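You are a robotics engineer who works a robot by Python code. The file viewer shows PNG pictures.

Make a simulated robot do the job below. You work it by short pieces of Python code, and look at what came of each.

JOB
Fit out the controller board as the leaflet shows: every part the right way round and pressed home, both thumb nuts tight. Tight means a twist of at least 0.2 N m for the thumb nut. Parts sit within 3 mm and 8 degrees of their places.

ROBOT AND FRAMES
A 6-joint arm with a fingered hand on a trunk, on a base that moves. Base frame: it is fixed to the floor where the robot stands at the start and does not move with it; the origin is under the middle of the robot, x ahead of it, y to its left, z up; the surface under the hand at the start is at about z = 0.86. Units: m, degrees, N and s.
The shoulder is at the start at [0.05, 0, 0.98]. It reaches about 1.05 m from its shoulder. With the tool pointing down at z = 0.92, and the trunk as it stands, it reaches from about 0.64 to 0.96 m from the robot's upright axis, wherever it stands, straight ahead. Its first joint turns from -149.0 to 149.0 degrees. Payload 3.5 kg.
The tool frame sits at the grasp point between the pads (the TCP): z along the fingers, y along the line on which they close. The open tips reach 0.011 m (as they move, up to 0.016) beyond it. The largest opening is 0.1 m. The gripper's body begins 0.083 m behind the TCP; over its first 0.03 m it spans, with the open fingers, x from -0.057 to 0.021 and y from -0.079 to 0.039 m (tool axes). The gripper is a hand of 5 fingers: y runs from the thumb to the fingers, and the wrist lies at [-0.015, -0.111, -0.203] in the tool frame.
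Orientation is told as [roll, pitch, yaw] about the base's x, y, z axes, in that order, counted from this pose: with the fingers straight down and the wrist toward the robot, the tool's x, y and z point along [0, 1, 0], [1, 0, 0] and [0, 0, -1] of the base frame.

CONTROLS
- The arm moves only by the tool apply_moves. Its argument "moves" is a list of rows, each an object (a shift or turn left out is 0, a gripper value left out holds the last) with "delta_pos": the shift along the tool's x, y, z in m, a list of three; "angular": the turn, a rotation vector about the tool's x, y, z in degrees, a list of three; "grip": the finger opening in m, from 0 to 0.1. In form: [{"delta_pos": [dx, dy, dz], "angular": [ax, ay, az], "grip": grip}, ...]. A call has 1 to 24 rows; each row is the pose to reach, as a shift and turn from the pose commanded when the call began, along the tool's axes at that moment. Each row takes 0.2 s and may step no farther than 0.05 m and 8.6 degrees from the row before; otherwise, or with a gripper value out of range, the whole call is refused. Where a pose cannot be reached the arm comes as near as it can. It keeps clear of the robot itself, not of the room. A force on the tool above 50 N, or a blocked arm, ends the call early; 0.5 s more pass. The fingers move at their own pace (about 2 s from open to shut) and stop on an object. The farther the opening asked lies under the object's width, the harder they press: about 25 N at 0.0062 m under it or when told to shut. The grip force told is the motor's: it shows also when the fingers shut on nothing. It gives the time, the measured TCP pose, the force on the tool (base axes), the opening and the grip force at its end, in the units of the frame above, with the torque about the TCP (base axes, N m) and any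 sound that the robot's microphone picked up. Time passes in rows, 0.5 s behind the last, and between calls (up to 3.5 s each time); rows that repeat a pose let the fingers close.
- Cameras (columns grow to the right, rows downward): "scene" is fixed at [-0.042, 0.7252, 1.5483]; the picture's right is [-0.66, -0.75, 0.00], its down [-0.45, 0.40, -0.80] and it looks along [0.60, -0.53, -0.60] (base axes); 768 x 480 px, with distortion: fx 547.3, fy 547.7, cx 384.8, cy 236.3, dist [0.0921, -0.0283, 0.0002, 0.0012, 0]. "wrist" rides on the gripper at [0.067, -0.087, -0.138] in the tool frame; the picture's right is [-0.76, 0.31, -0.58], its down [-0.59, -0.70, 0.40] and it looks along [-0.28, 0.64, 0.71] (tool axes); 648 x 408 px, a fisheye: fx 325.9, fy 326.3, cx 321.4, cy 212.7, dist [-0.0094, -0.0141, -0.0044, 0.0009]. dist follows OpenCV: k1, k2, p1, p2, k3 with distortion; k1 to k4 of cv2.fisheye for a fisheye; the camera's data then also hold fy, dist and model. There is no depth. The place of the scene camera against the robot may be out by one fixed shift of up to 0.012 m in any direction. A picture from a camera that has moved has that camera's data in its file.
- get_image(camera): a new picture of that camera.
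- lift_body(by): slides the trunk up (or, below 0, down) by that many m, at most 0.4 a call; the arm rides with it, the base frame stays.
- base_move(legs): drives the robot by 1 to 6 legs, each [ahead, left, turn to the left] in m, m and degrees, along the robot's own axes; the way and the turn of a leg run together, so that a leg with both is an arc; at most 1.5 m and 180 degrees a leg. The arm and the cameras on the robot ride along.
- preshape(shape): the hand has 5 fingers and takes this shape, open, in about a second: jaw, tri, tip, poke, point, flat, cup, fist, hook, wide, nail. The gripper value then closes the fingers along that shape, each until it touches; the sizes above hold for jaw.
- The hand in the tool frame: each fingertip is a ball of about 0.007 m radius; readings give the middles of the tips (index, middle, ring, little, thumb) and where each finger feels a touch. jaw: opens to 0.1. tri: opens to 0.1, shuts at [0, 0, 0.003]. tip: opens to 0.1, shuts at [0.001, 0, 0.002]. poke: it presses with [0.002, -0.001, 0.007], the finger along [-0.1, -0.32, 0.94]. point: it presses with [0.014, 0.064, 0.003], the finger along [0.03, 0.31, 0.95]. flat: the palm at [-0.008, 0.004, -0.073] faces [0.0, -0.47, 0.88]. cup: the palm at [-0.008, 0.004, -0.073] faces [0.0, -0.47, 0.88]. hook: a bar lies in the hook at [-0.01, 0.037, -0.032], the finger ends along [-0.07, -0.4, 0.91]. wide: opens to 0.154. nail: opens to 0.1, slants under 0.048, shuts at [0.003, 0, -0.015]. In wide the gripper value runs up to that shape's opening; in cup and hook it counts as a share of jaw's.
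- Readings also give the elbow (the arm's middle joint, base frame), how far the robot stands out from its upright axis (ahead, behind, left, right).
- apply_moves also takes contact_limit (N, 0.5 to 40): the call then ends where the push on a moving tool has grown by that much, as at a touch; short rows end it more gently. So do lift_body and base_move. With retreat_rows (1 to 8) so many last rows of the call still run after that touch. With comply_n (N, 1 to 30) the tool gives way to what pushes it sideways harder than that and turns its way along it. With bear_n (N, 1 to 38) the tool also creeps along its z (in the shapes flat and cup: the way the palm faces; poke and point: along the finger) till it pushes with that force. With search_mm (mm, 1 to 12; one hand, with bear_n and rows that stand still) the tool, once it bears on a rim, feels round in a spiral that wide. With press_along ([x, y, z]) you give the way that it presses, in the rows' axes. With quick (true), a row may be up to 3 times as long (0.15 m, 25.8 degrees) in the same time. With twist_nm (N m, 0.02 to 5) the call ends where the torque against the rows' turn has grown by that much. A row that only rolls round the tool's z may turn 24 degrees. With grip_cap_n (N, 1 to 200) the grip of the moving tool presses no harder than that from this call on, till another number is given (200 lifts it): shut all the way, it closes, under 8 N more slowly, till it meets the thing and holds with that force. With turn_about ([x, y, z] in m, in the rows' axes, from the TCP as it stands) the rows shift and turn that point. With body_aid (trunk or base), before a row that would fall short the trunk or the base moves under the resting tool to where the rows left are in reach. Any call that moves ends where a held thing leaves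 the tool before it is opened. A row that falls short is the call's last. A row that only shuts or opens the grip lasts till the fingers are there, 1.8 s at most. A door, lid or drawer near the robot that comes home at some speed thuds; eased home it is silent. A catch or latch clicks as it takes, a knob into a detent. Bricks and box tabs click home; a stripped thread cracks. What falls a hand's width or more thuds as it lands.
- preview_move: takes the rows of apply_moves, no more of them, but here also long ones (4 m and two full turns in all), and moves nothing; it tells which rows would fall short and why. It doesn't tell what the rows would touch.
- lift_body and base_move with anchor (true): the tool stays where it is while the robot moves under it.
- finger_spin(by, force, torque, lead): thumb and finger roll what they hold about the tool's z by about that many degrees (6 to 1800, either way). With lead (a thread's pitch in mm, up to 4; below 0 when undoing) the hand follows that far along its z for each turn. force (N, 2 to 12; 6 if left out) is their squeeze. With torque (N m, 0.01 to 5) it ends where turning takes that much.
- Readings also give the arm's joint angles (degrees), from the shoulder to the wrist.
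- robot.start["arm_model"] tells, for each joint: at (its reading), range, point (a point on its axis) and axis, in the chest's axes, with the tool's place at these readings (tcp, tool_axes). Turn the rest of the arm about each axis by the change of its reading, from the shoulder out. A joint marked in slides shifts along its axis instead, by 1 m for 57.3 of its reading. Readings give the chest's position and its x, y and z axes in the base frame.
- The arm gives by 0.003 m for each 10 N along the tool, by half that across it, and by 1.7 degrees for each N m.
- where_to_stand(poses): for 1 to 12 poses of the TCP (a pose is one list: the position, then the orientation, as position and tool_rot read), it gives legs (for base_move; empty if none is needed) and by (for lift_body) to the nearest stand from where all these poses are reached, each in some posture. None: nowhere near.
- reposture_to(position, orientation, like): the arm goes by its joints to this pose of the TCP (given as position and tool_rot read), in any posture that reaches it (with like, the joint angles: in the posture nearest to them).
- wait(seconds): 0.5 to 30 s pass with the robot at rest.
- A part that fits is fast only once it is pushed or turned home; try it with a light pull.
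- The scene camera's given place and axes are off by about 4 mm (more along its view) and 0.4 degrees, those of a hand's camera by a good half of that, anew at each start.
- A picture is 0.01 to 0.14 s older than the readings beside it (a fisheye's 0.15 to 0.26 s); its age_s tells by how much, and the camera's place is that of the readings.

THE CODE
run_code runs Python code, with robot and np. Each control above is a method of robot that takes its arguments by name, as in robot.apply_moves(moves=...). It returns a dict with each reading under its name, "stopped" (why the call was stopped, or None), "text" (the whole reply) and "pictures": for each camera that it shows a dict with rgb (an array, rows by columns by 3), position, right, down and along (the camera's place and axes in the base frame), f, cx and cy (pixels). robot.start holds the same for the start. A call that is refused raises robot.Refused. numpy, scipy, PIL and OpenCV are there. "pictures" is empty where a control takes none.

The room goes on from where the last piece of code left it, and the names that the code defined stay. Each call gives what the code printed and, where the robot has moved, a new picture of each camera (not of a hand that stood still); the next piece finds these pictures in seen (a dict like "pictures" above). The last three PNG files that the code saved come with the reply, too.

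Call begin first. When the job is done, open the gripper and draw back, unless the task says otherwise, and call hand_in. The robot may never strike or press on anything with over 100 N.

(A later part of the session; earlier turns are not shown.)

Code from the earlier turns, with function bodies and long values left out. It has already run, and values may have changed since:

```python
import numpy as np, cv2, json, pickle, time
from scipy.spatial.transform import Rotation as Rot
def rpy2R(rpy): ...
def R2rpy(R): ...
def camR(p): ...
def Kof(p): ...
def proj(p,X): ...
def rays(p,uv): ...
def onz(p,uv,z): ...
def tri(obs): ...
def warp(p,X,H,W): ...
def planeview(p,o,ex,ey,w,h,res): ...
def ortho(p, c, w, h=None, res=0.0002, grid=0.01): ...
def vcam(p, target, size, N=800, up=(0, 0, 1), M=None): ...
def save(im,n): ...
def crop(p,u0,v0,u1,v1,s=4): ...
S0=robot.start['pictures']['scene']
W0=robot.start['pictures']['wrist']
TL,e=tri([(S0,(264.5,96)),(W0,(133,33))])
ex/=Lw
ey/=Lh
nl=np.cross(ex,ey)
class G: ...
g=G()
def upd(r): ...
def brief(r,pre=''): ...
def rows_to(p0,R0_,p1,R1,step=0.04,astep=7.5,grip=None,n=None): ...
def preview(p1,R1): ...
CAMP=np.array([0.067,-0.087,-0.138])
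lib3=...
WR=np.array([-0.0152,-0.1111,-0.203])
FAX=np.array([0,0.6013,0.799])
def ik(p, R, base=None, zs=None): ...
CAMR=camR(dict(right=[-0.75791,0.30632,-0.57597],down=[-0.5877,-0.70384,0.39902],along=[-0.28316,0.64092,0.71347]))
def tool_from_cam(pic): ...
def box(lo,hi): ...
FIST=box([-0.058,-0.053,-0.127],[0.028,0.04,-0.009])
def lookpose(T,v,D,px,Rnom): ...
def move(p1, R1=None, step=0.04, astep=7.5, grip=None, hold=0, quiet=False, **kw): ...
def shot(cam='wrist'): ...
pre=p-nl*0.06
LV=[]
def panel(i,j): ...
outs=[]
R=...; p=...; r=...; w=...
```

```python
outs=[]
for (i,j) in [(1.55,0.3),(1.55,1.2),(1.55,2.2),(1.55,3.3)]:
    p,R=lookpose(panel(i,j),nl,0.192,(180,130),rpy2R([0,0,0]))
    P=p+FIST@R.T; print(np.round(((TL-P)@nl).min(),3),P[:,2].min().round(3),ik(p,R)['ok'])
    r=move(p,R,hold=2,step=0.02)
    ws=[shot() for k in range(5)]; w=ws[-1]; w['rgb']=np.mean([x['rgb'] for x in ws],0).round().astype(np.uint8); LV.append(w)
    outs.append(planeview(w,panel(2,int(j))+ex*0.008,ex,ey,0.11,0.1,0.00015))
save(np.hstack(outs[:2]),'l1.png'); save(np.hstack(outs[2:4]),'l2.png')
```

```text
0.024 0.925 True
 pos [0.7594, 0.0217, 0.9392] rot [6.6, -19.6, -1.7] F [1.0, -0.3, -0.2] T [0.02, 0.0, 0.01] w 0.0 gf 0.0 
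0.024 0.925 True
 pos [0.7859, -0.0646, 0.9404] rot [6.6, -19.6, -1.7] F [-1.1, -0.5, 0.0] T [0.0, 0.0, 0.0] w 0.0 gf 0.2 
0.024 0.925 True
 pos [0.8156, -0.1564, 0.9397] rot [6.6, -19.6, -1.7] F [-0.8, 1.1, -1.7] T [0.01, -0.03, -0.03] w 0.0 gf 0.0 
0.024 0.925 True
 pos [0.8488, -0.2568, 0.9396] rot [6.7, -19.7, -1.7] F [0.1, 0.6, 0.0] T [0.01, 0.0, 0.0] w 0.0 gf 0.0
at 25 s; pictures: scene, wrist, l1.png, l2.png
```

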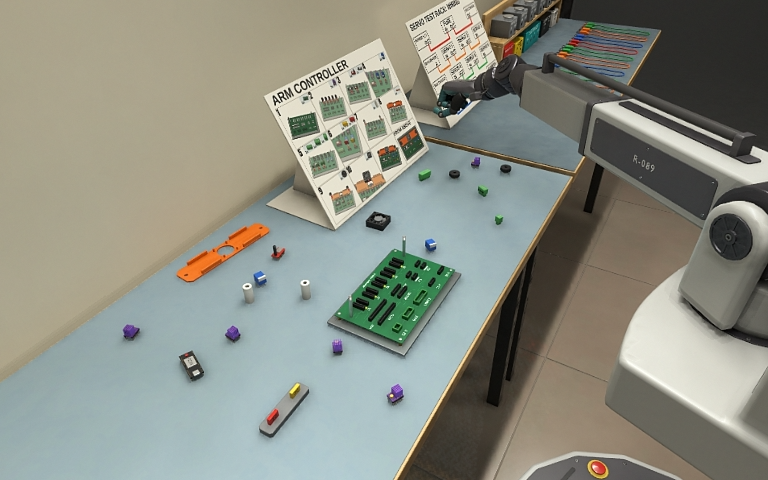

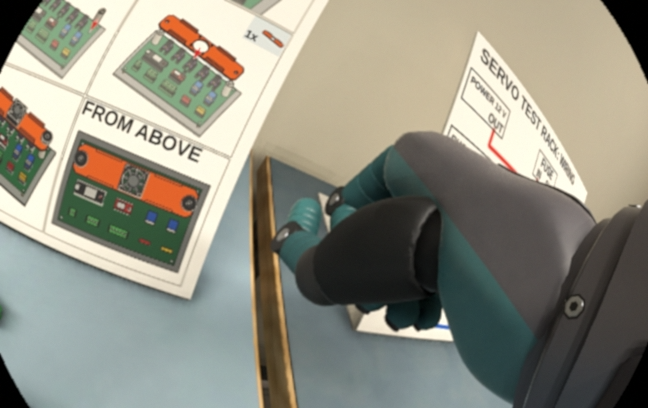

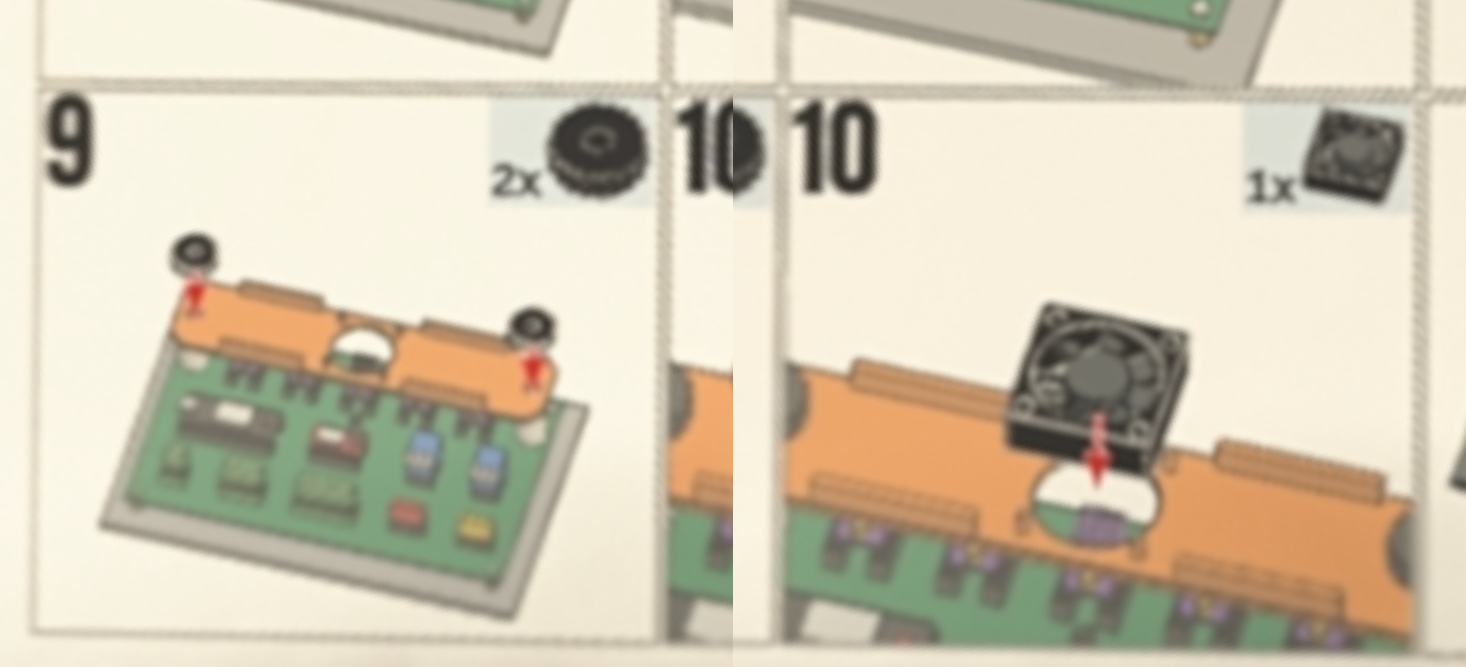

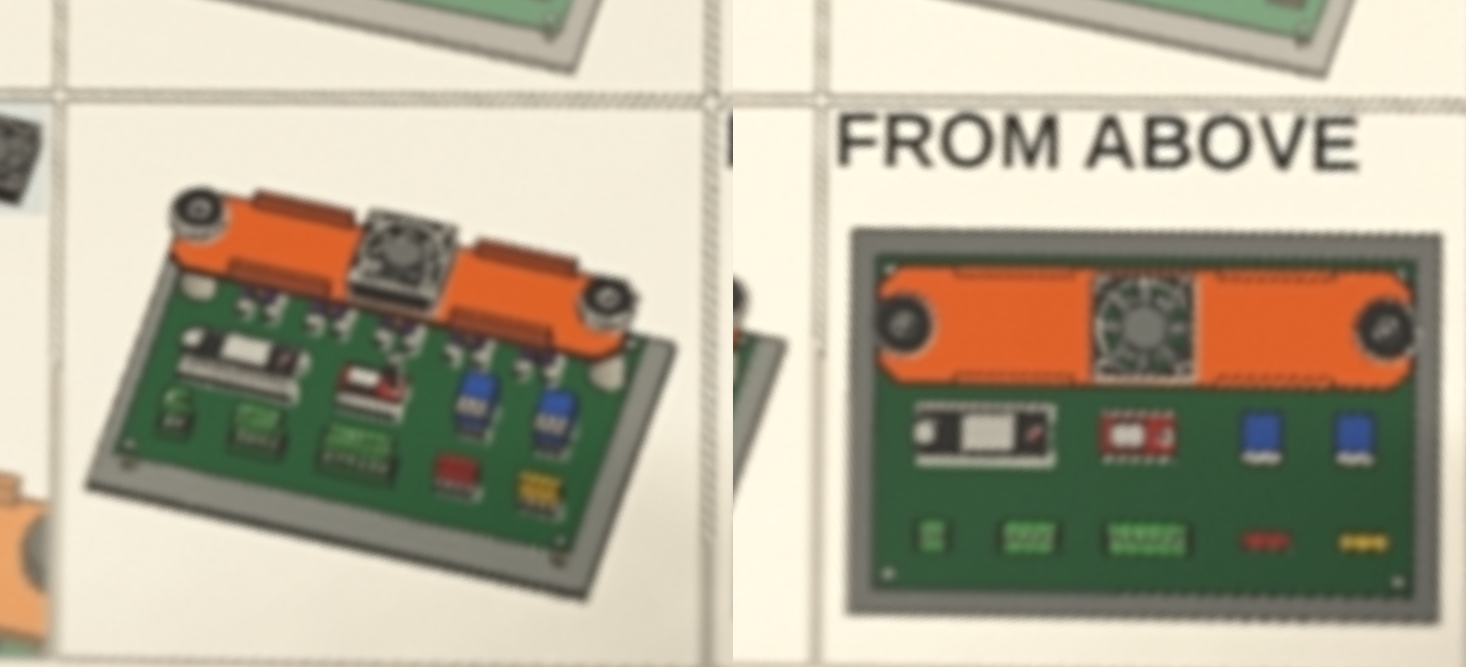

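```python
r=move(g.cp-nl*0.08)
r=move([0.68,-0.1,1.08],rpy2R([0,0,0]))
FT={}
ims=[]
for sh in ['tip','nail','tri']:
    r=upd(robot.preshape(shape=sh))
    for gp in [0.06,0.04,0.03,0.02,0.012,0.005]:
        r=upd(robot.apply_moves(moves=[dict(grip=gp)]*3))
        FT[sh,gp]=np.array(r['fingertips']); print(sh,gp,r['width'],(np.array(r['fingertips'])*1000).round(1).tolist())
        if gp in (0.02,): ims.append(np.hstack([crop(r['pictures']['wrist'],150,80,500,380,2),cv2.resize(crop(r['pictures']['scene'],380,20,540,160,4),(700,600))]))
for i,im in enumerate(ims): save(im,'h%d.png'%i)
```

```text
pos [0.7824, -0.2782, 0.9786] rot [6.5, -19.6, -1.7] F [-0.9, 0.2, 0.0] T [0.01, -0.01, 0.0] w 0.0 gf 0.1 
 pos [0.6784, -0.0997, 1.0791] rot [0.0, -0.1, 0.0] F [0.4, 0.4, 0.0] T [0.0, -0.01, 0.0] w 0.0 gf 0.0 
tip 0.06 0.0599 [[0.4, 36.9, 3.8], [-8.8, -11.1, -33.2], [-24.5, -16.7, -39.7], [-33.8, -16.0, -49.3], [-0.3, -37.9, 2.8]]
tip 0.04 0.0419 [[-0.2, 27.1, 3.7], [-8.8, -11.1, -33.2], [-23.7, -17.4, -41.2], [-34.3, -15.8, -49.2], [0.1, -28.1, 2.9]]
tip 0.03 0.026 [[-0.3, 21.5, 4.4], [-8.5, -12.2, -32.4], [-23.7, -17.4, -41.2], [-34.3, -15.8, -49.2], [-0.9, -22.7, 2.7]]
tip 0.02 0.0195 [[-0.5, 16.2, 3.2], [-8.5, -12.2, -32.4], [-24.8, -16.4, -40.0], [-33.0, -16.4, -49.0], [-0.1, -17.6, 2.8]]
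Traceback (most recent call last):
  File "code8", line 11, in <module>
    if gp in (0.02,): ims.append(np.hstack([crop(r['pictures']['wrist'],150,80,500,380,2),cv2.resize(crop(r['pictures']['scene'],380,20,540,160,4),(700,600))]))
                                                 ~~~~~~~~~~~~~^^^^^^^^^
KeyError: 'wrist'
at 36 s; pictures: scene, wrist
```

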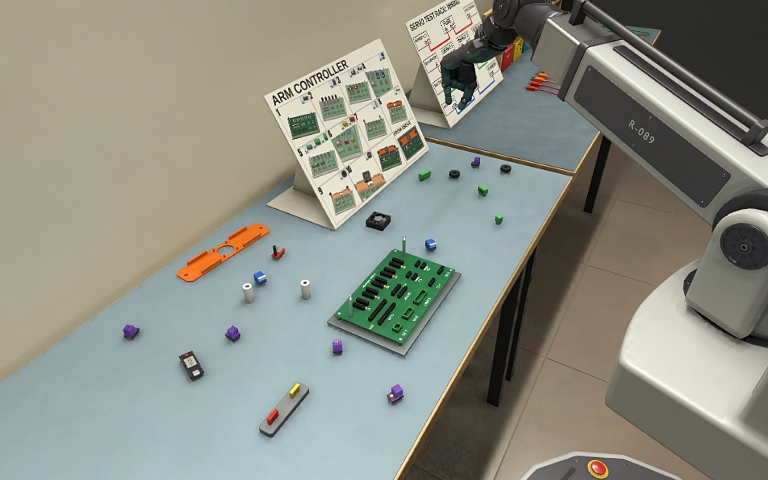

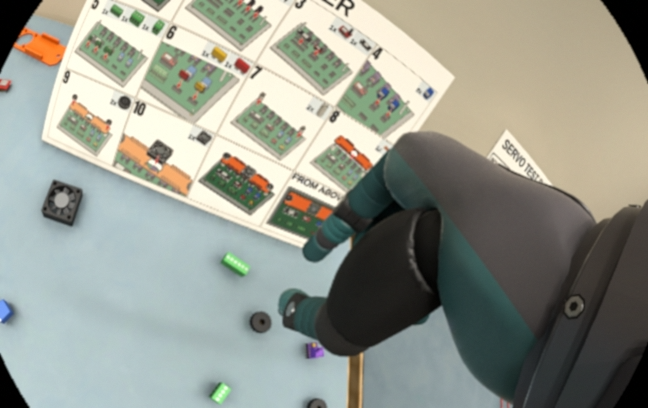

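```python
ims=[]
for sh in ['tip','nail']:
    r=upd(robot.preshape(shape=sh))
    for gp in [0.05,0.04,0.03,0.02,0.012,0.005,0.0]:
        robot.apply_moves(moves=[dict(grip=gp)]*3)
        r=upd(robot.wait(seconds=0.5))
        FT[sh,gp]=np.array(r['fingertips']); print(sh,gp,r['width'],r['grasp_force'],(np.array(r['fingertips'])*1000).round(1)[[0,4,1]].tolist())
        if gp in (0.02,): ims.append(np.hstack([crop(shot(),200,140,480,380,3),cv2.resize(crop(shot('scene'),420,20,520,120,4),(720,720))]))
for i,im in enumerate(ims): save(im,'h%d.png'%i)
```

```text
tip 0.05 0.0483 0.0 [[0.6, 31.7, 4.1], [0.6, -32.2, 3.0], [-8.5, -12.2, -32.4]]
tip 0.04 0.0408 0.0 [[0.1, 27.2, 4.0], [-0.1, -27.8, 3.5], [-8.5, -12.2, -32.4]]
tip 0.03 0.0255 0.1 [[-0.6, 22.2, 4.1], [0.4, -22.8, 2.6], [-8.2, -11.7, -32.6]]
tip 0.02 0.024 0.0 [[0.8, 16.7, 3.2], [-0.2, -18.1, 3.1], [-8.2, -11.7, -32.6]]
tip 0.012 0.0119 0.0 [[0.6, 13.6, 2.6], [-0.2, -14.3, 3.3], [-8.2, -11.7, -32.6]]
tip 0.005 0.0047 0.1 [[1.0, 9.7, 1.6], [-0.2, -10.7, 2.4], [-9.2, -11.8, -33.1]]
tip 0.0 0.0001 24.3 [[2.8, 2.5, 0.8], [-1.2, -7.9, 4.1], [-9.0, -10.7, -35.7]]
nail 0.05 0.0508 0.1 [[0.7, 31.7, -11.8], [0.5, -33.1, -11.7], [-9.2, -10.8, -32.2]]
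nail 0.04 0.0394 0.0 [[1.7, 27.6, -13.3], [0.9, -27.8, -14.2], [-9.3, -11.9, -32.2]]
nail 0.03 0.0295 0.1 [[2.2, 22.1, -14.1], [2.0, -22.9, -14.9], [-9.3, -11.9, -32.2]]
nail 0.02 0.0199 0.0 [[3.0, 17.8, -14.1], [1.9, -18.4, -14.9], [-7.8, -12.2, -33.6]]
nail 0.012 0.0127 0.0 [[2.6, 14.7, -14.8], [1.6, -13.9, -15.9], [-9.2, -11.2, -32.2]]
nail 0.005 0.0054 0.1 [[3.9, 10.2, -15.0], [3.1, -11.4, -14.9], [-8.7, -11.9, -32.1]]
nail 0.0 0.0 24.9 [[4.9, 3.3, -17.6], [2.3, -5.5, -17.3], [-7.2, -15.0, -40.3]]
at 65 s; pictures: scene, wrist, h0.png, h1.png
```

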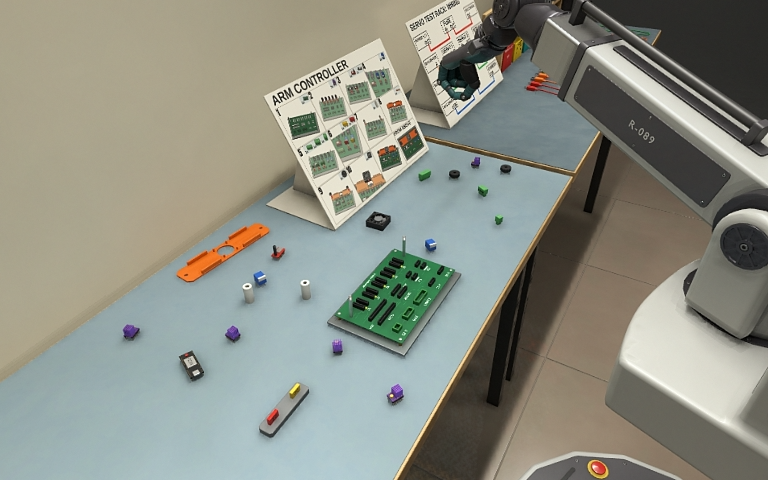

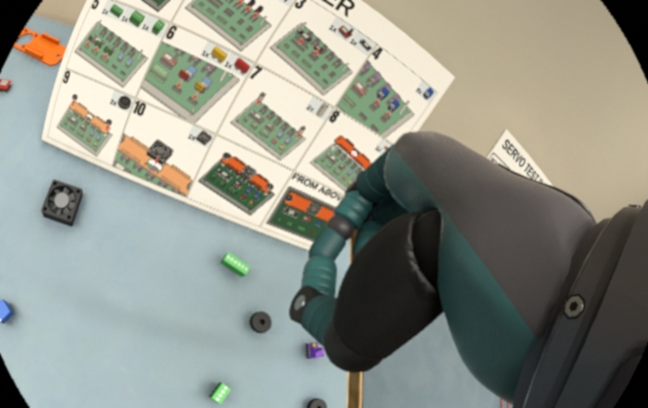

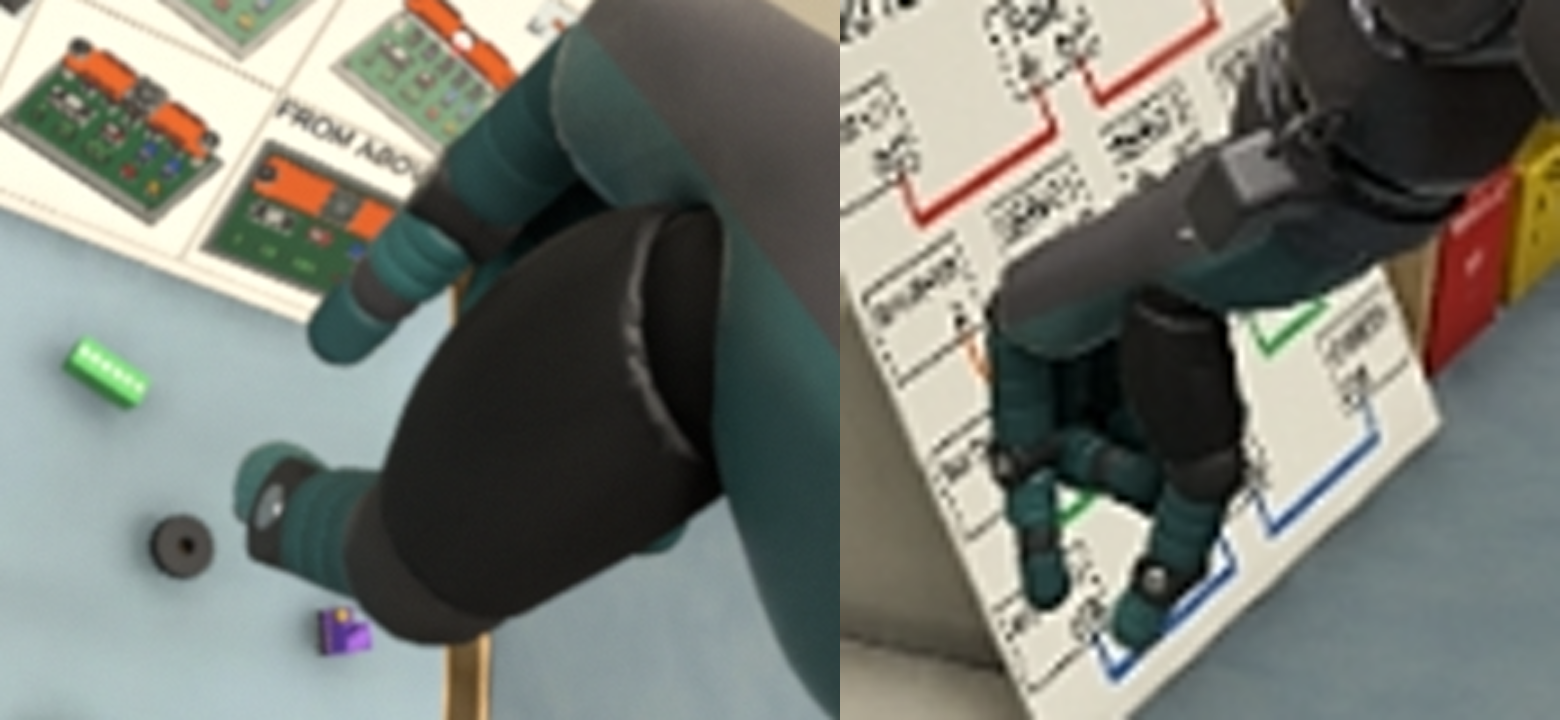

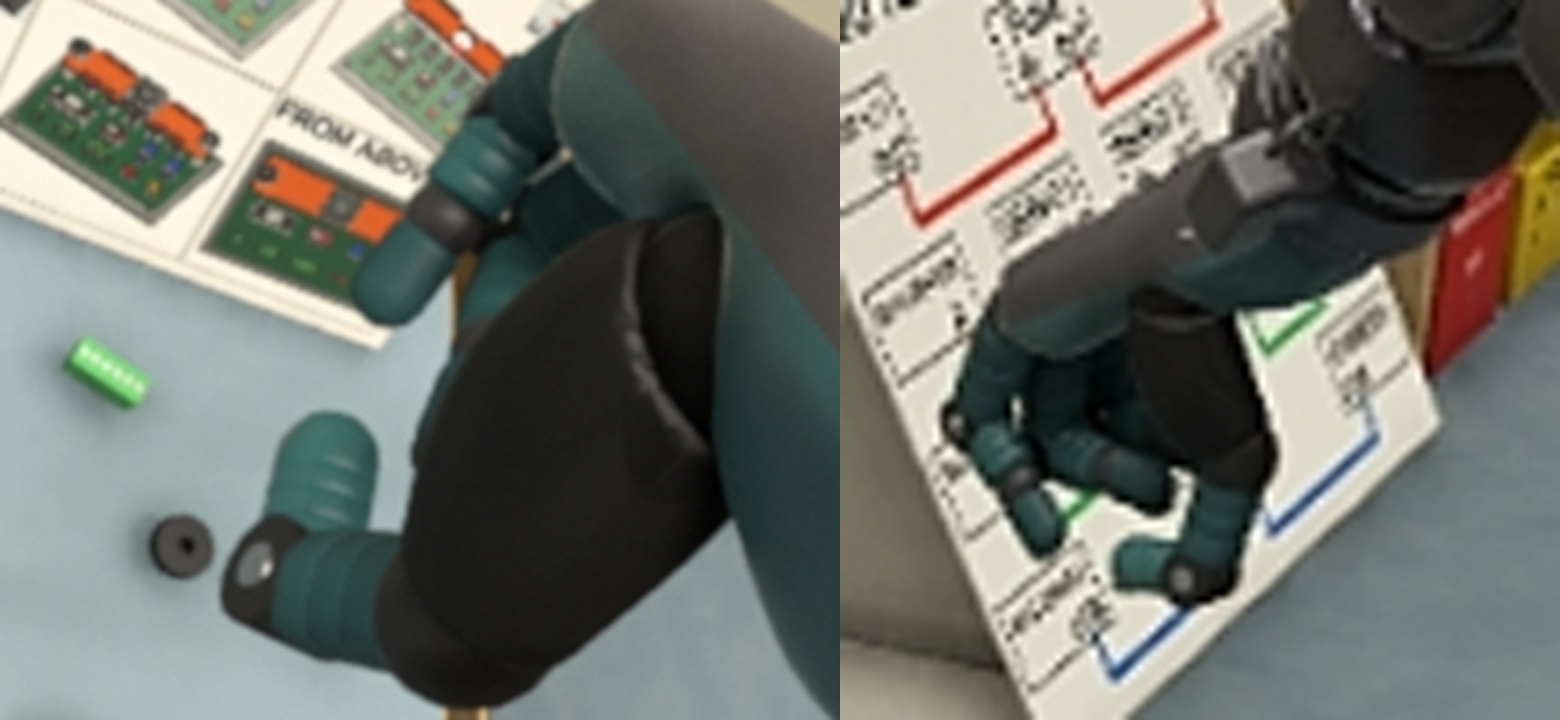

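```python
r=upd(robot.preshape(shape='tip')); r=move(g.cp,grip=0.03)
p=np.array([0.42,-0.42,1.2]); R=rpy2R([0,-10,-125]); print(ik(p,R)); print(preview(p,R)['text'])
r=move([0.66,-0.15,1.2]); r=move([0.55,-0.35,1.2],rpy2R([0,0,-70])); r=move(p,R); print(r['joint angles'])
```

```text
pos [0.6785, -0.0997, 1.0789] rot [0.1, -0.1, 0.0] F [-0.4, 0.0, -0.2] T [-0.01, 0.0, 0.02] w 0.0333 gf 0.1 
{'yaw': np.float64(-33.6), 'el': np.float64(23.8), 'L': np.float64(0.579), 'bend': np.float64(106.9), 'ok': True}
every row is in reach
fingertips at the last pose, as now bent (base frame): [[0.408, -0.438, 1.201], [0.424, -0.4, 1.23], [0.415, -0.386, 1.238], [0.408, -0.381, 1.247], [0.434, -0.401, 1.195]]
 pos [0.6599, -0.1495, 1.2001] rot [0.2, -0.2, 0.0] F [0.1, 0.8, -0.6] T [-0.02, 0.0, 0.02] w 0.0335 gf 0.0 
 pos [0.5504, -0.3481, 1.1995] rot [0.1, 0.4, -70.0] F [0.1, 0.0, -0.1] T [0.02, 0.0, 0.04] w 0.0335 gf 0.0 
 pos [0.4199, -0.4196, 1.1998] rot [0.2, -9.6, -125.4] F [0.7, 0.0, -0.3] T [-0.02, 0.0, 0.01] w 0.0335 gf 0.0 
[33.6, 113.7, 0.0, 5.6, -49.5, -107.1, 73.4]
at 74 s; pictures: scene, wrist
```

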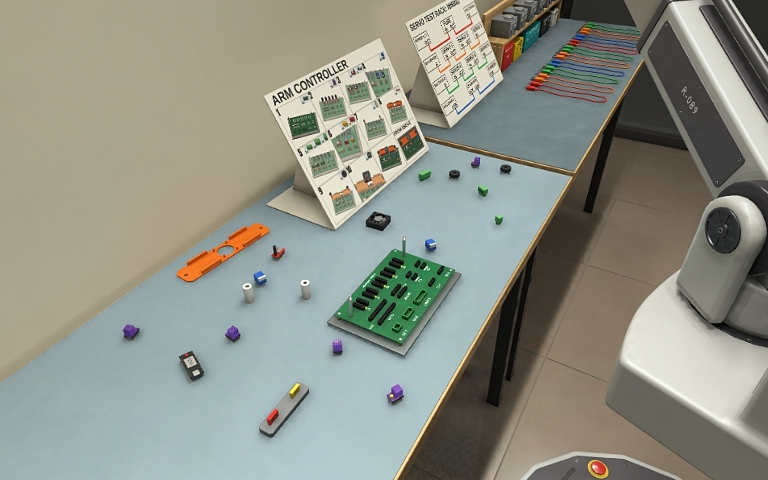

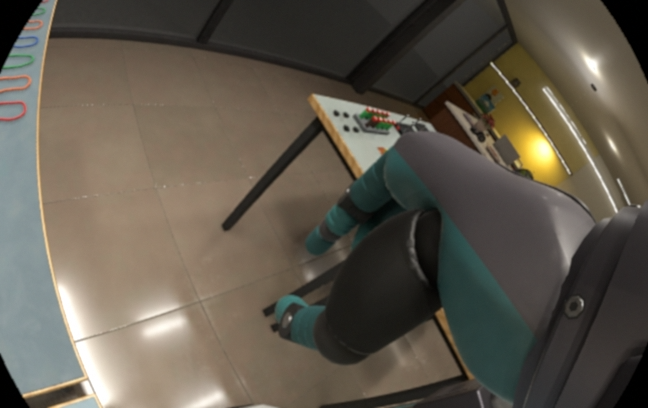

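```python
w=seen['wrist']
for uv,z in [((226,228),0),((266,313),0),((275,328),0),((310,96),0.86),((355,175),0.86),((465,375),0.86),((437,312),0.86)]:
    X=onz(w,uv,z)[0]; print(uv,np.round(X,3),'along table normal',round(X[0]*0.954+X[1]*0.3,3))
save(ortho(w,[-0.3,-0.3,0.86],2.5,2.5,0.003,0.25),'o.png')
```

```text
(226, 228) [-0.195 -1.173  0.   ] along table normal -0.538
(266, 313) [-0.33  -0.712  0.   ] along table normal -0.528
(275, 328) [-0.36  -0.632  0.   ] along table normal -0.533
(310, 96) [-0.104 -1.21   0.86 ] along table normal -0.463
(355, 175) [-0.173 -0.879  0.86 ] along table normal -0.429
(465, 375) [-0.361 -0.214  0.86 ] along table normal -0.409
(437, 312) [-0.325 -0.428  0.86 ] along table normal -0.438
at 74 s; pictures: o.png
```

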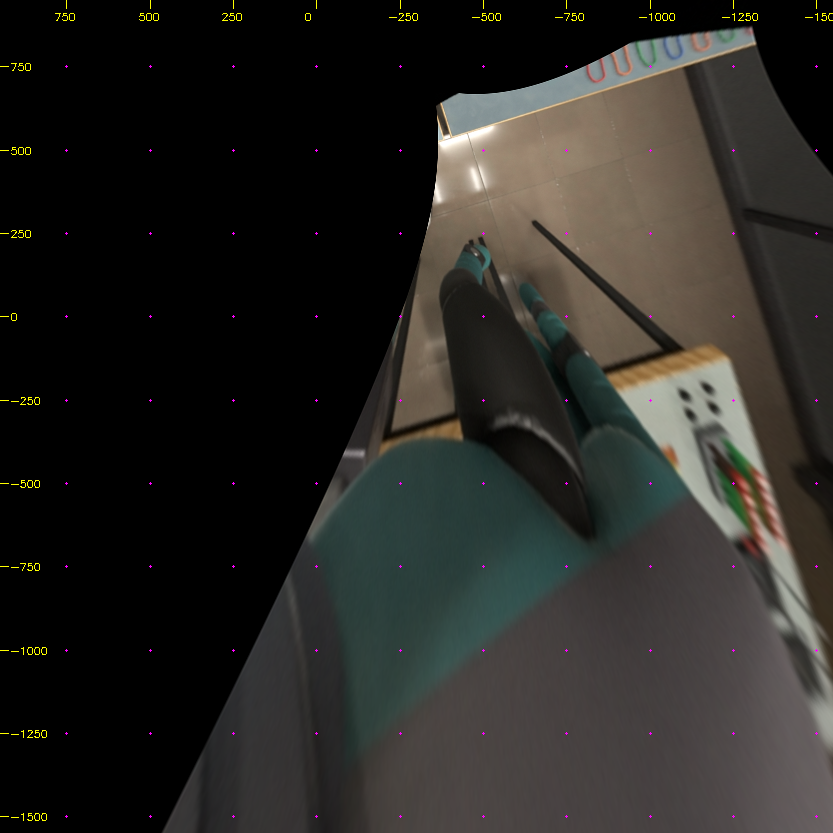

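```python
print(onz(S0,(493,405),0)[0]@[0.954,0.3,0], onz(S0,[(572,177),(398,478)],0.86)@[0.954,0.3,0], onz(S0,[(572,177),(398,478)],0.86))
r=move([0.55,-0.35,1.2],rpy2R([0,0,-70])); r=move([0.66,-0.1,1.2],rpy2R([0,0,0]))
r=upd(robot.base_move(legs=[[0,0,17.5]])); print(r['text'])
```

```text
0.45841417569051834 [0.38853546 0.36678406] [[ 0.53004905 -0.39043781  0.86      ]
 [ 0.24306566  0.44966471  0.86      ]]
 pos [0.5501, -0.3497, 1.2013] rot [0.0, 0.3, -70.1] F [-0.5, -0.5, -0.5] T [0.02, 0.03, 0.02] w 0.0335 gf 0.2 
 pos [0.6602, -0.1003, 1.2017] rot [0.3, 0.1, 0.0] F [-0.1, 0.3, -0.7] T [0.0, 0.0, 0.02] w 0.0335 gf 0.0 
time_s: 79.8
position: [0.6589, 0.1037, 1.2013]
tool_rot: [0.1, 0.1, 17.6]
wrist_force: [-0.8, -0.4, 0.1]
ft_torque: [-0.03, 0.0, 0.02]
width: 0.0335
grasp_force: 0.0
shape: tip
fingertips: [[-0.0003, 0.0219, 0.0041], [-0.0091, -0.0119, -0.0322], [-0.0241, -0.0165, -0.0407], [-0.0327, -0.0159, -0.0491], [0.0006, -0.0221, 0.0021]]
joint angles: [13.1, 116.5, 0.0, 5.3, 8.0, -80.5, -11.7]
elbow: [0.4691, 0.0504, 1.3579]
trunk travel left (down, up): [-0.643, 0.067]
robot x, y, heading: [-0.0001, -0.0029, 17.6]
stands out: [0.701, 0.328, 0.31, 0.31]
chest position: [-0.0014, 0.0001, 1.1471]
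chest axes: [[0.9531, 0.3027, 0.0008], [-0.3027, 0.9531, -0.0004], [-0.0008, 0.0002, 1.0]]
at 80 s; pictures: scene, wrist
```

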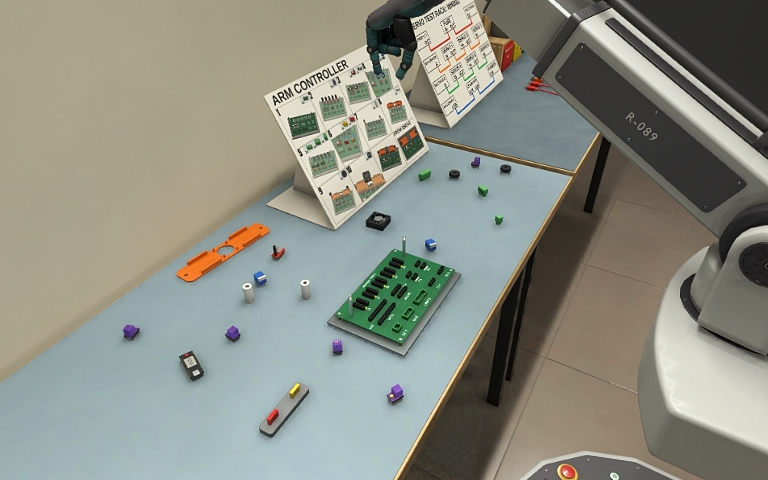

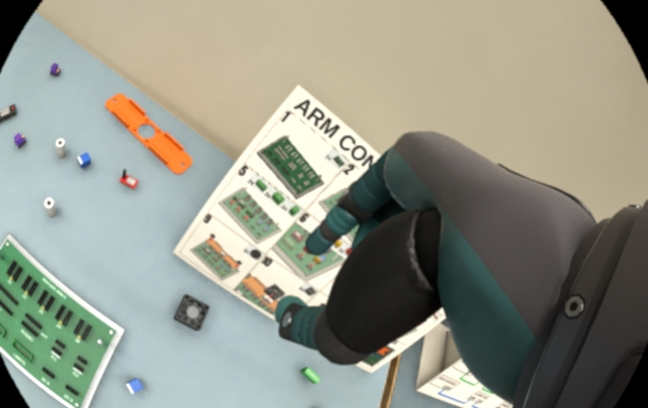

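```python
r=upd(robot.base_move(legs=[[0,0,1.2],[-0.04,-0.38,0]],contact_limit=10)); print(r['text'])
r=upd(robot.lift_body(by=0.05)); print(r['text'])
```

```text
time_s: 88.4
position: [0.7411, -0.2523, 1.2014]
tool_rot: [0.1, 0.0, 19.0]
wrist_force: [-0.1, -0.1, 0.0]
ft_torque: [-0.01, -0.02, -0.01]
width: 0.0335
grasp_force: 0.0
shape: tip
fingertips: [[-0.0003, 0.0219, 0.0041], [-0.0091, -0.0119, -0.0322], [-0.0241, -0.0165, -0.0407], [-0.0327, -0.0159, -0.0491], [0.0006, -0.0221, 0.0021]]
joint angles: [13.1, 116.5, 0.0, 5.3, 8.1, -80.5, -11.8]
elbow: [0.5533, -0.3101, 1.3589]
trunk travel left (down, up): [-0.643, 0.067]
robot x, y, heading: [0.086, -0.3734, 19.0]
stands out: [0.701, 0.327, 0.317, 0.314]
chest position: [0.084, -0.3728, 1.1475]
chest axes: [[0.945, 0.3271, 0.0008], [-0.3271, 0.945, 0.0001], [-0.0007, -0.0003, 1.0]]
time_s: 89.5
position: [0.7411, -0.2519, 1.2505]
tool_rot: [0.2, 0.1, 19.1]
wrist_force: [-0.4, 1.0, 0.0]
ft_torque: [0.01, -0.01, -0.03]
width: 0.0335
grasp_force: 0.0
shape: tip
fingertips: [[-0.0003, 0.0219, 0.0041], [-0.0091, -0.0119, -0.0322], [-0.0241, -0.0165, -0.0407], [-0.0327, -0.0159, -0.0491], [0.0006, -0.0221, 0.0021]]
joint angles: [13.1, 116.7, 0.0, 5.4, 8.1, -80.6, -11.7]
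elbow: [0.5561, -0.3132, 1.4086]
trunk travel left (down, up): [-0.693, 0.017]
robot x, y, heading: [0.086, -0.3733, 19.0]
stands out: [0.701, 0.327, 0.317, 0.314]
chest position: [0.0839, -0.3733, 1.1958]
chest axes: [[0.945, 0.3271, 0.0007], [-0.3271, 0.945, -0.0004], [-0.0008, 0.0002, 1.0]]
at 90 s; pictures: scene, wrist
```

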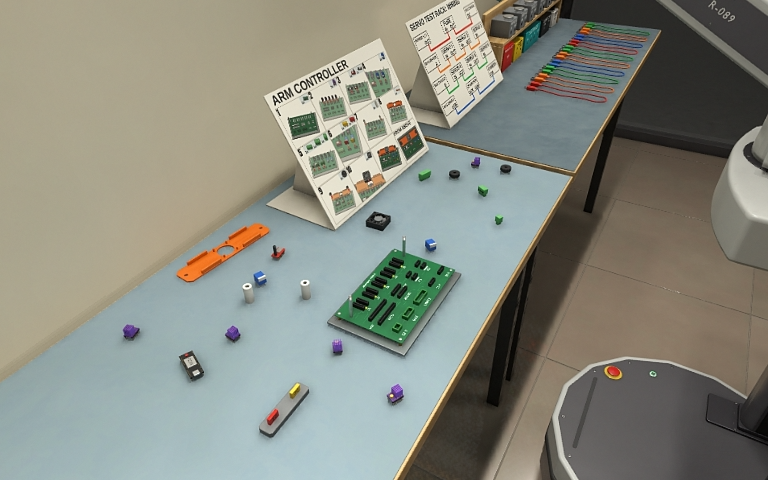

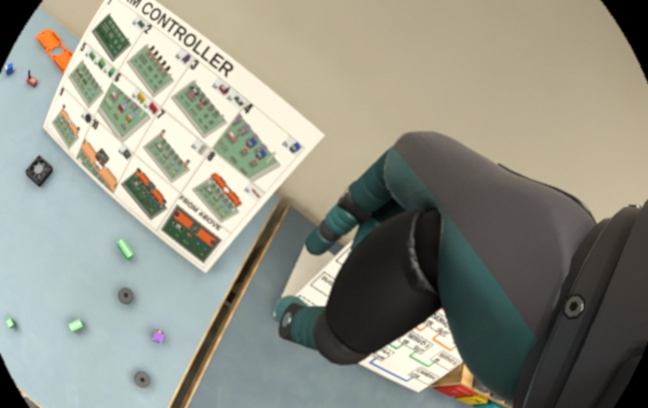

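```python
g.cp,g.cR=tool_from_cam(shot())
TIPB=box([-0.058,-0.068,-0.127],[0.024,0.062,0.011])
def mshot(n=3,cam='wrist'):
    ws=[shot(cam) for k in range(n)]; w=ws[-1]; w['rgb']=np.mean([x['rgb'] for x in ws],0).round().astype(np.uint8)
    w['read']=(g.p.copy(),g.R.copy()); w['cmd']=(g.cp.copy(),g.cR.copy()); w['joints']=g.r['joint angles']; w['ft']=np.array(g.r['fingertips'])
    return w
BC=np.array([0.492,0.213,0.875])
p,R=lookpose(BC,[0,0,-1],0.26,(160,200),rpy2R([0,0,18]))
print(p,R2rpy(R),ik(p,R))
r=move([0.62,-0.05,1.12],rpy2R([0,0,18])); r=move(p,R,hold=2)
CV=[mshot()]
save(ortho(CV[-1],BC,0.3,0.22,0.0002,0.02),'o.png')
```

```text
[0.53703868 0.13545684 0.98314291] [-8.62859341 26.31679036 15.97917922] {'yaw': np.float64(33.0), 'el': np.float64(1.7), 'L': np.float64(0.639), 'bend': np.float64(86.9), 'ok': True}
 pos [0.6231, -0.0528, 1.1237] rot [-0.2, 0.5, 17.9] F [-0.4, 0.2, 0.1] T [0.0, 0.01, -0.02] w 0.0335 gf 0.0 
 pos [0.5395, 0.13, 0.9874] rot [-8.7, 26.6, 15.9] F [0.5, -0.3, 0.2] T [0.0, -0.01, -0.01] w 0.0335 gf 0.1
at 94 s; pictures: scene, wrist, o.png
```

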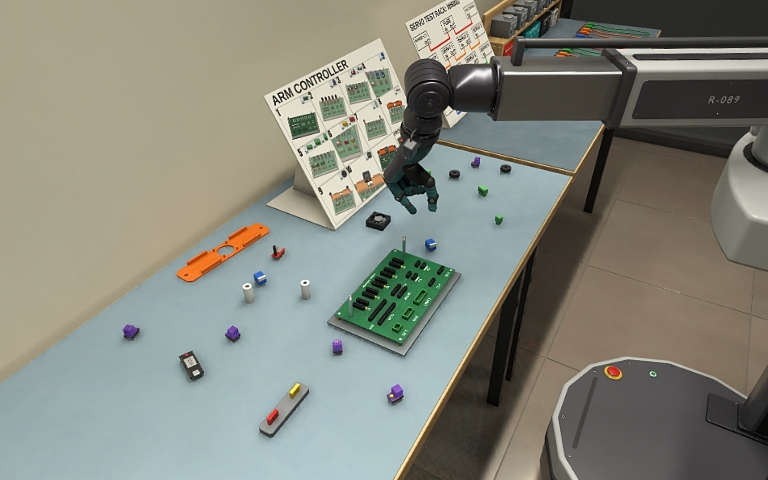

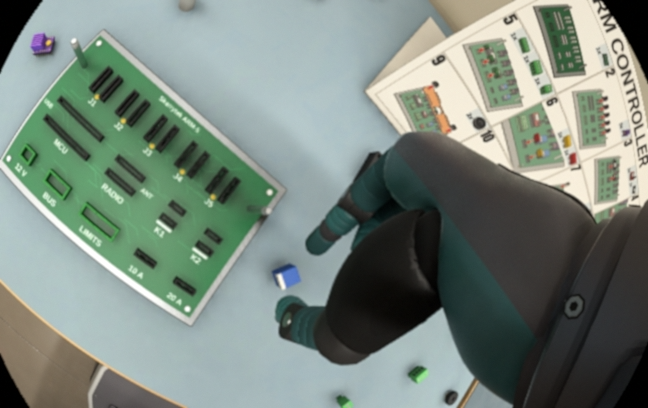

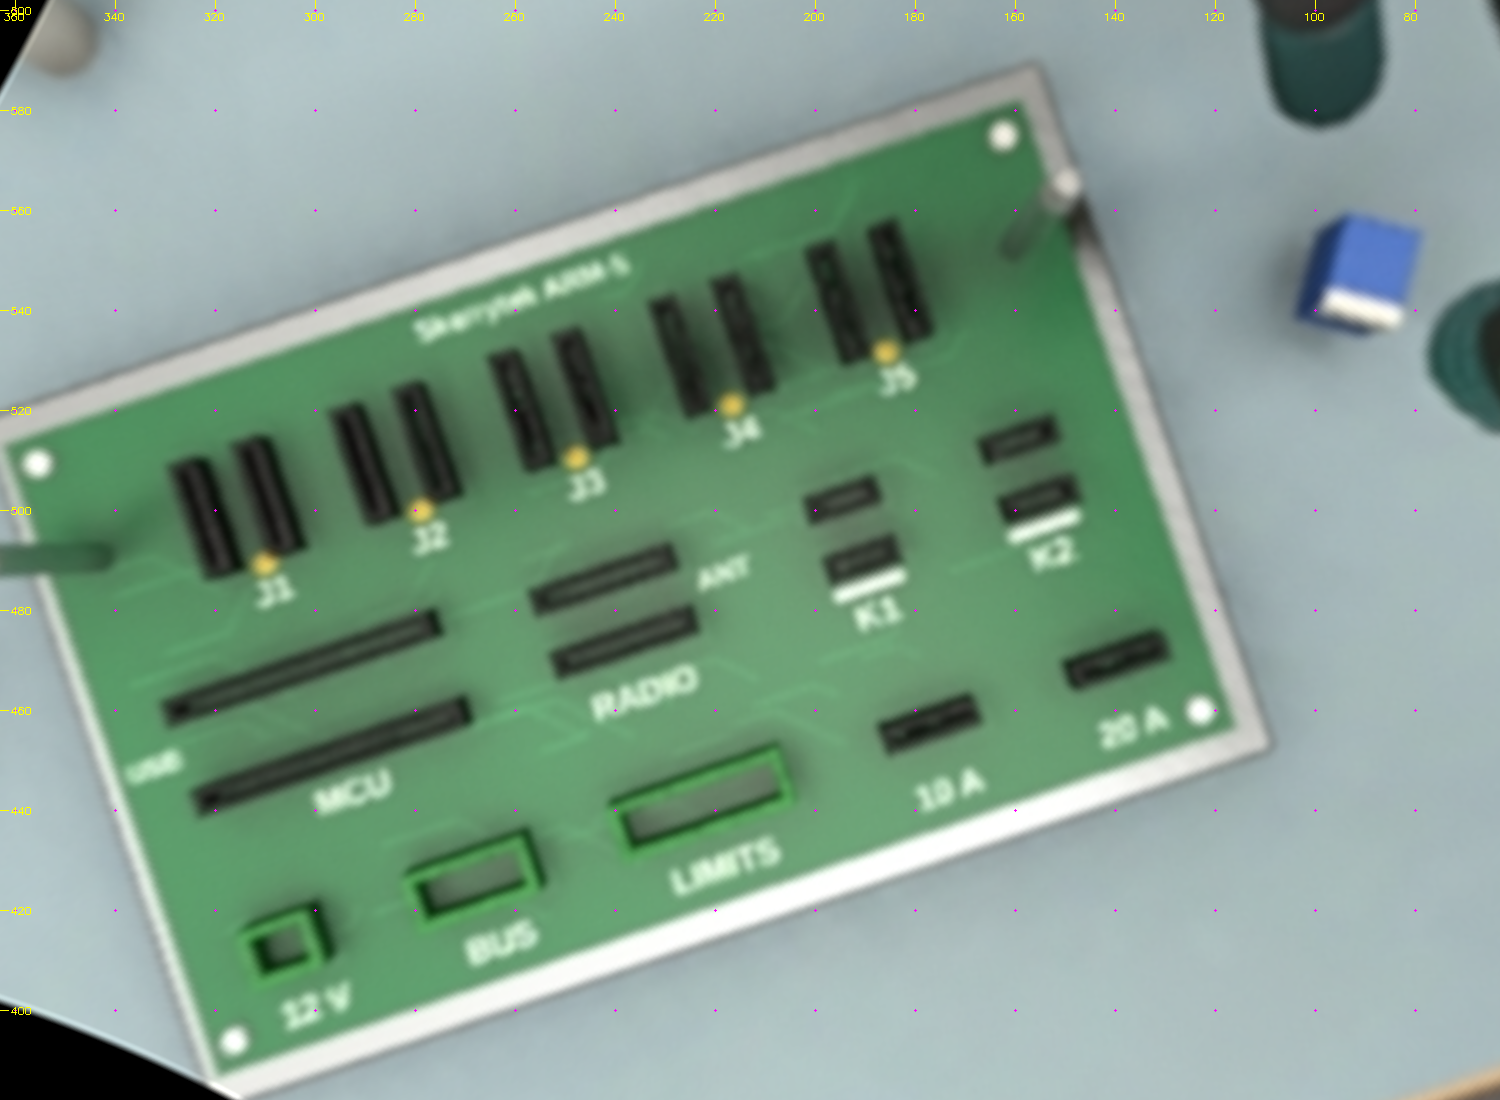

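```python
def resync():
    w=shot(); g.cp,g.cR=tool_from_cam(w); return w
poses=[]
for yaw,tilt,px,D,off in [(18,0,(170,200),0.25,(0.0,0.04)),(50,0,(180,200),0.25,(0,0)),(90,0,(180,200),0.25,(0,0)),(125,0,(180,200),0.25,(0,0)),(-15,0,(180,200),0.25,(0,0)),(-50,0,(180,200),0.25,(0,0))]:
    poses.append(lookpose(BC+[off[0],off[1],0],[0,0,-1],D,px,rpy2R([0,0,yaw])))
for yaw,dx,dy,z in [(-50,-0.06,0.0,0.97),(-15,-0.01,-0.04,0.97),(18,0.02,-0.06,0.97),(18,-0.03,-0.05,0.99),(18,0.03,-0.1,1.03),(60,0.05,-0.02,0.97),(108,0.07,0.03,0.97),(108,0.1,0.0,1.02)]:
    poses.append((np.array([BC[0]+dx,BC[1]+dy,z]),rpy2R([0,0,yaw])))
for p,R in poses: print(np.round(p,3),np.round(R2rpy(R)),ik(p,R))
```

```text
[0.533 0.178 0.971] [-7. 27. 16.] {'yaw': np.float64(34.9), 'el': np.float64(0.7), 'L': np.float64(0.669), 'bend': np.float64(86.5), 'ok': True}
[0.561 0.17  0.968] [-6. 29. 49.] {'yaw': np.float64(32.1), 'el': np.float64(0.5), 'L': np.float64(0.678), 'bend': np.float64(82.2), 'ok': True}
[0.572 0.225 0.968] [-6. 29. 89.] {'yaw': np.float64(34.0), 'el': np.float64(0.5), 'L': np.float64(0.725), 'bend': np.float64(81.0), 'ok': True}
[0.551 0.269 0.968] [ -6.  29. 124.] {'yaw': np.float64(37.2), 'el': np.float64(0.5), 'L': np.float64(0.747), 'bend': np.float64(83.1), 'ok': True}
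[0.483 0.132 0.968] [ -6.  29. -16.] {'yaw': np.float64(35.4), 'el': np.float64(0.6), 'L': np.float64(0.605), 'bend': np.float64(92.0), 'ok': True}
[0.438 0.152 0.968] [ -6.  29. -51.] {'yaw': np.float64(39.7), 'el': np.float64(0.6), 'L': np.float64(0.597), 'bend': np.float64(97.7), 'ok': True}
[0.432 0.213 0.97 ] [  0.   0. -50.] {'yaw': np.float64(52.3), 'el': np.float64(-1.8), 'L': np.float64(0.679), 'bend': np.float64(106.8), 'ok': True}
[0.482 0.173 0.97 ] [  0.   0. -15.] {'yaw': np.float64(47.2), 'el': np.float64(-2.0), 'L': np.float64(0.593), 'bend': np.float64(83.1), 'ok': True}
[0.512 0.153 0.97 ] [ 0.  0. 18.] {'yaw': np.float64(39.7), 'el': np.float64(-2.3), 'L': np.float64(0.538), 'bend': np.float64(60.9), 'ok': True}
[0.462 0.163 0.99 ] [ 0.  0. 18.] {'yaw': np.float64(44.9), 'el': np.float64(-0.1), 'L': np.float64(0.522), 'bend': np.float64(65.2), 'ok': True}
[0.522 0.113 1.03 ] [ 0.  0. 18.] {'yaw': np.float64(36.4), 'el': np.float64(4.4), 'L': np.float64(0.511), 'bend': np.float64(65.5), 'ok': True}
[0.542 0.193 0.97 ] [ 0.  0. 60.] {'yaw': np.float64(31.3), 'el': np.float64(-2.1), 'L': np.float64(0.577), 'bend': np.float64(51.5), 'ok': True}
[0.562 0.243 0.97 ] [  0.   0. 108.] {'yaw': np.float64(27.0), 'el': np.float64(-1.8), 'L': np.float64(0.69), 'bend': np.float64(72.1), 'ok': True}
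[0.592 0.213 1.02 ] [  0.   0. 108.] {'yaw': np.float64(23.5), 'el': np.float64(2.4), 'L': np.float64(0.691), 'bend': np.float64(77.5), 'ok': True}
at 94 s; pictures: none, as the robot has not moved
```

```python
for p,R in poses:
    resync()
    r=move(p+[0,0,0.005],R,hold=2,quiet=True)
    w=mshot(2); CV.append(w); tp,tR=tool_from_cam(w)
    print('cam-cmd',np.round((tp-g.cp)*1000,1),'read-cam',np.round((g.p-tp)*1000,1),'rot cam-cmd',np.round(np.degrees(Rot.from_matrix(tR@g.cR.T).as_rotvec()),2),np.round(np.degrees(Rot.from_matrix(g.R@tR.T).as_rotvec()),2),r['joint angles'])
ims=[w['rgb'] for w in CV]+[np.zeros_like(CV[0]['rgb'])]
save(np.vstack([np.hstack([cv2.resize(x,(432,272)) for x in ims[i*4:i*4+4]]) for i in range(4)]),'m.png')
```

```text
cam-cmd [ 0.9  0.3 -1.1] read-cam [-1.3  1.  -0.1] rot cam-cmd [-0.24 -0.25 -0.07] [ 0.09  0.14 -0.  ] [-35.1, 91.0, 0.0, 10.9, -10.7, -86.8, 34.4]
cam-cmd [ 1.3 -0.8  0.9] read-cam [-1.6  2.4 -0.6] rot cam-cmd [0.16 0.22 0.05] [ 0.14  0.15 -0.1 ] [-32.0, 90.9, 0.0, 11.4, -4.3, -82.5, -0.2]
cam-cmd [-0.7  1.8  0. ] read-cam [-1.8 -0.5 -1.2] rot cam-cmd [-0.02 -0.01  0.18] [-0.   -0.04 -0.04] [-34.2, 90.8, 0.0, 14.0, 1.4, -81.2, -38.5]
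cam-cmd [-0.4 -1.2 -0.4] read-cam [-0.2  0.4 -0.1] rot cam-cmd [ 0.21 -0.11 -0.18] [-0.07  0.04 -0.13] [-37.1, 90.7, 0.0, 15.2, 6.3, -83.2, -70.4]
cam-cmd [0.6 0.1 0.5] read-cam [-2.8  0.3 -0.7] rot cam-cmd [-0.25  0.14 -0.12] [ 0.01 -0.15 -0.14] [-35.4, 91.0, 0.0, 7.2, -9.4, -92.7, 67.8]
cam-cmd [-2.3 -3.2 -2.1] read-cam [-1.1  2.8  2. ] rot cam-cmd [-0.02 -0.2   0.27] [ 0.04  0.06 -0.12] [-39.9, 90.9, 0.0, 6.6, -6.6, -97.9, 106.7]
cam-cmd [0.4 2.8 0.9] read-cam [-0.1  1.8  1.3] rot cam-cmd [-0.07  0.15 -0.13] [ 0.   -0.08 -0.07] [-52.3, 88.8, 0.0, 11.7, -32.3, -107.4, 116.8]
cam-cmd [ 1.  -1.   0.5] read-cam [-0.2  1.2  1.6] rot cam-cmd [-0.08 -0.   -0.32] [ 0.05 -0.09 -0.08] [-47.1, 88.4, 0.0, 6.6, -36.8, -83.6, 84.2]
cam-cmd [-0.8  1.   1.3] read-cam [0.6 0.1 0.1] rot cam-cmd [ 0.27 -0.23  0.2 ] [ 0.11  0.04 -0.2 ] [-39.8, 88.2, 0.0, 3.3, -26.7, -60.9, 48.3]
cam-cmd [ 3.  -0.7 -0.2] read-cam [-2.8 -0.6  0. ] rot cam-cmd [-0.11 -0.05  0.03] [ 0.01  0.02 -0.13] [-44.8, 90.2, 0.0, 2.5, -28.4, -65.4, 52.2]
cam-cmd [-1.3 -0.6  0.1] read-cam [-1.2  0.4  0.2] rot cam-cmd [-0.06  0.05  0.15] [0.12 0.08 0.05] [-36.6, 94.8, 0.0, 1.8, -23.5, -65.9, 41.7]
cam-cmd [1.  1.2 0.3] read-cam [-3.8  1.6  0.1] rot cam-cmd [ 0.35 -0.04 -0.08] [-0.13  0.02 -0.02] [-31.5, 88.2, 0.0, 5.6, 7.6, -51.5, -12.0]
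cam-cmd [-1.8  0.7 -0.3] read-cam [-1.3  1.2 -0.3] rot cam-cmd [-0.03  0.43  0.17] [-0.03  0.08 -0.06] [-27.1, 88.4, 0.0, 12.1, 34.2, -72.6, -67.6]
cam-cmd [ 0.   0.1 -0. ] read-cam [ 0.4  0.5 -0.8] rot cam-cmd [-0.11 -0.24 -0.01] [-0.02 -0.01 -0.09] [-23.6, 92.6, 0.0, 12.1, 33.9, -77.6, -68.4]
at 117 s; pictures: scene, wrist, m.png
```

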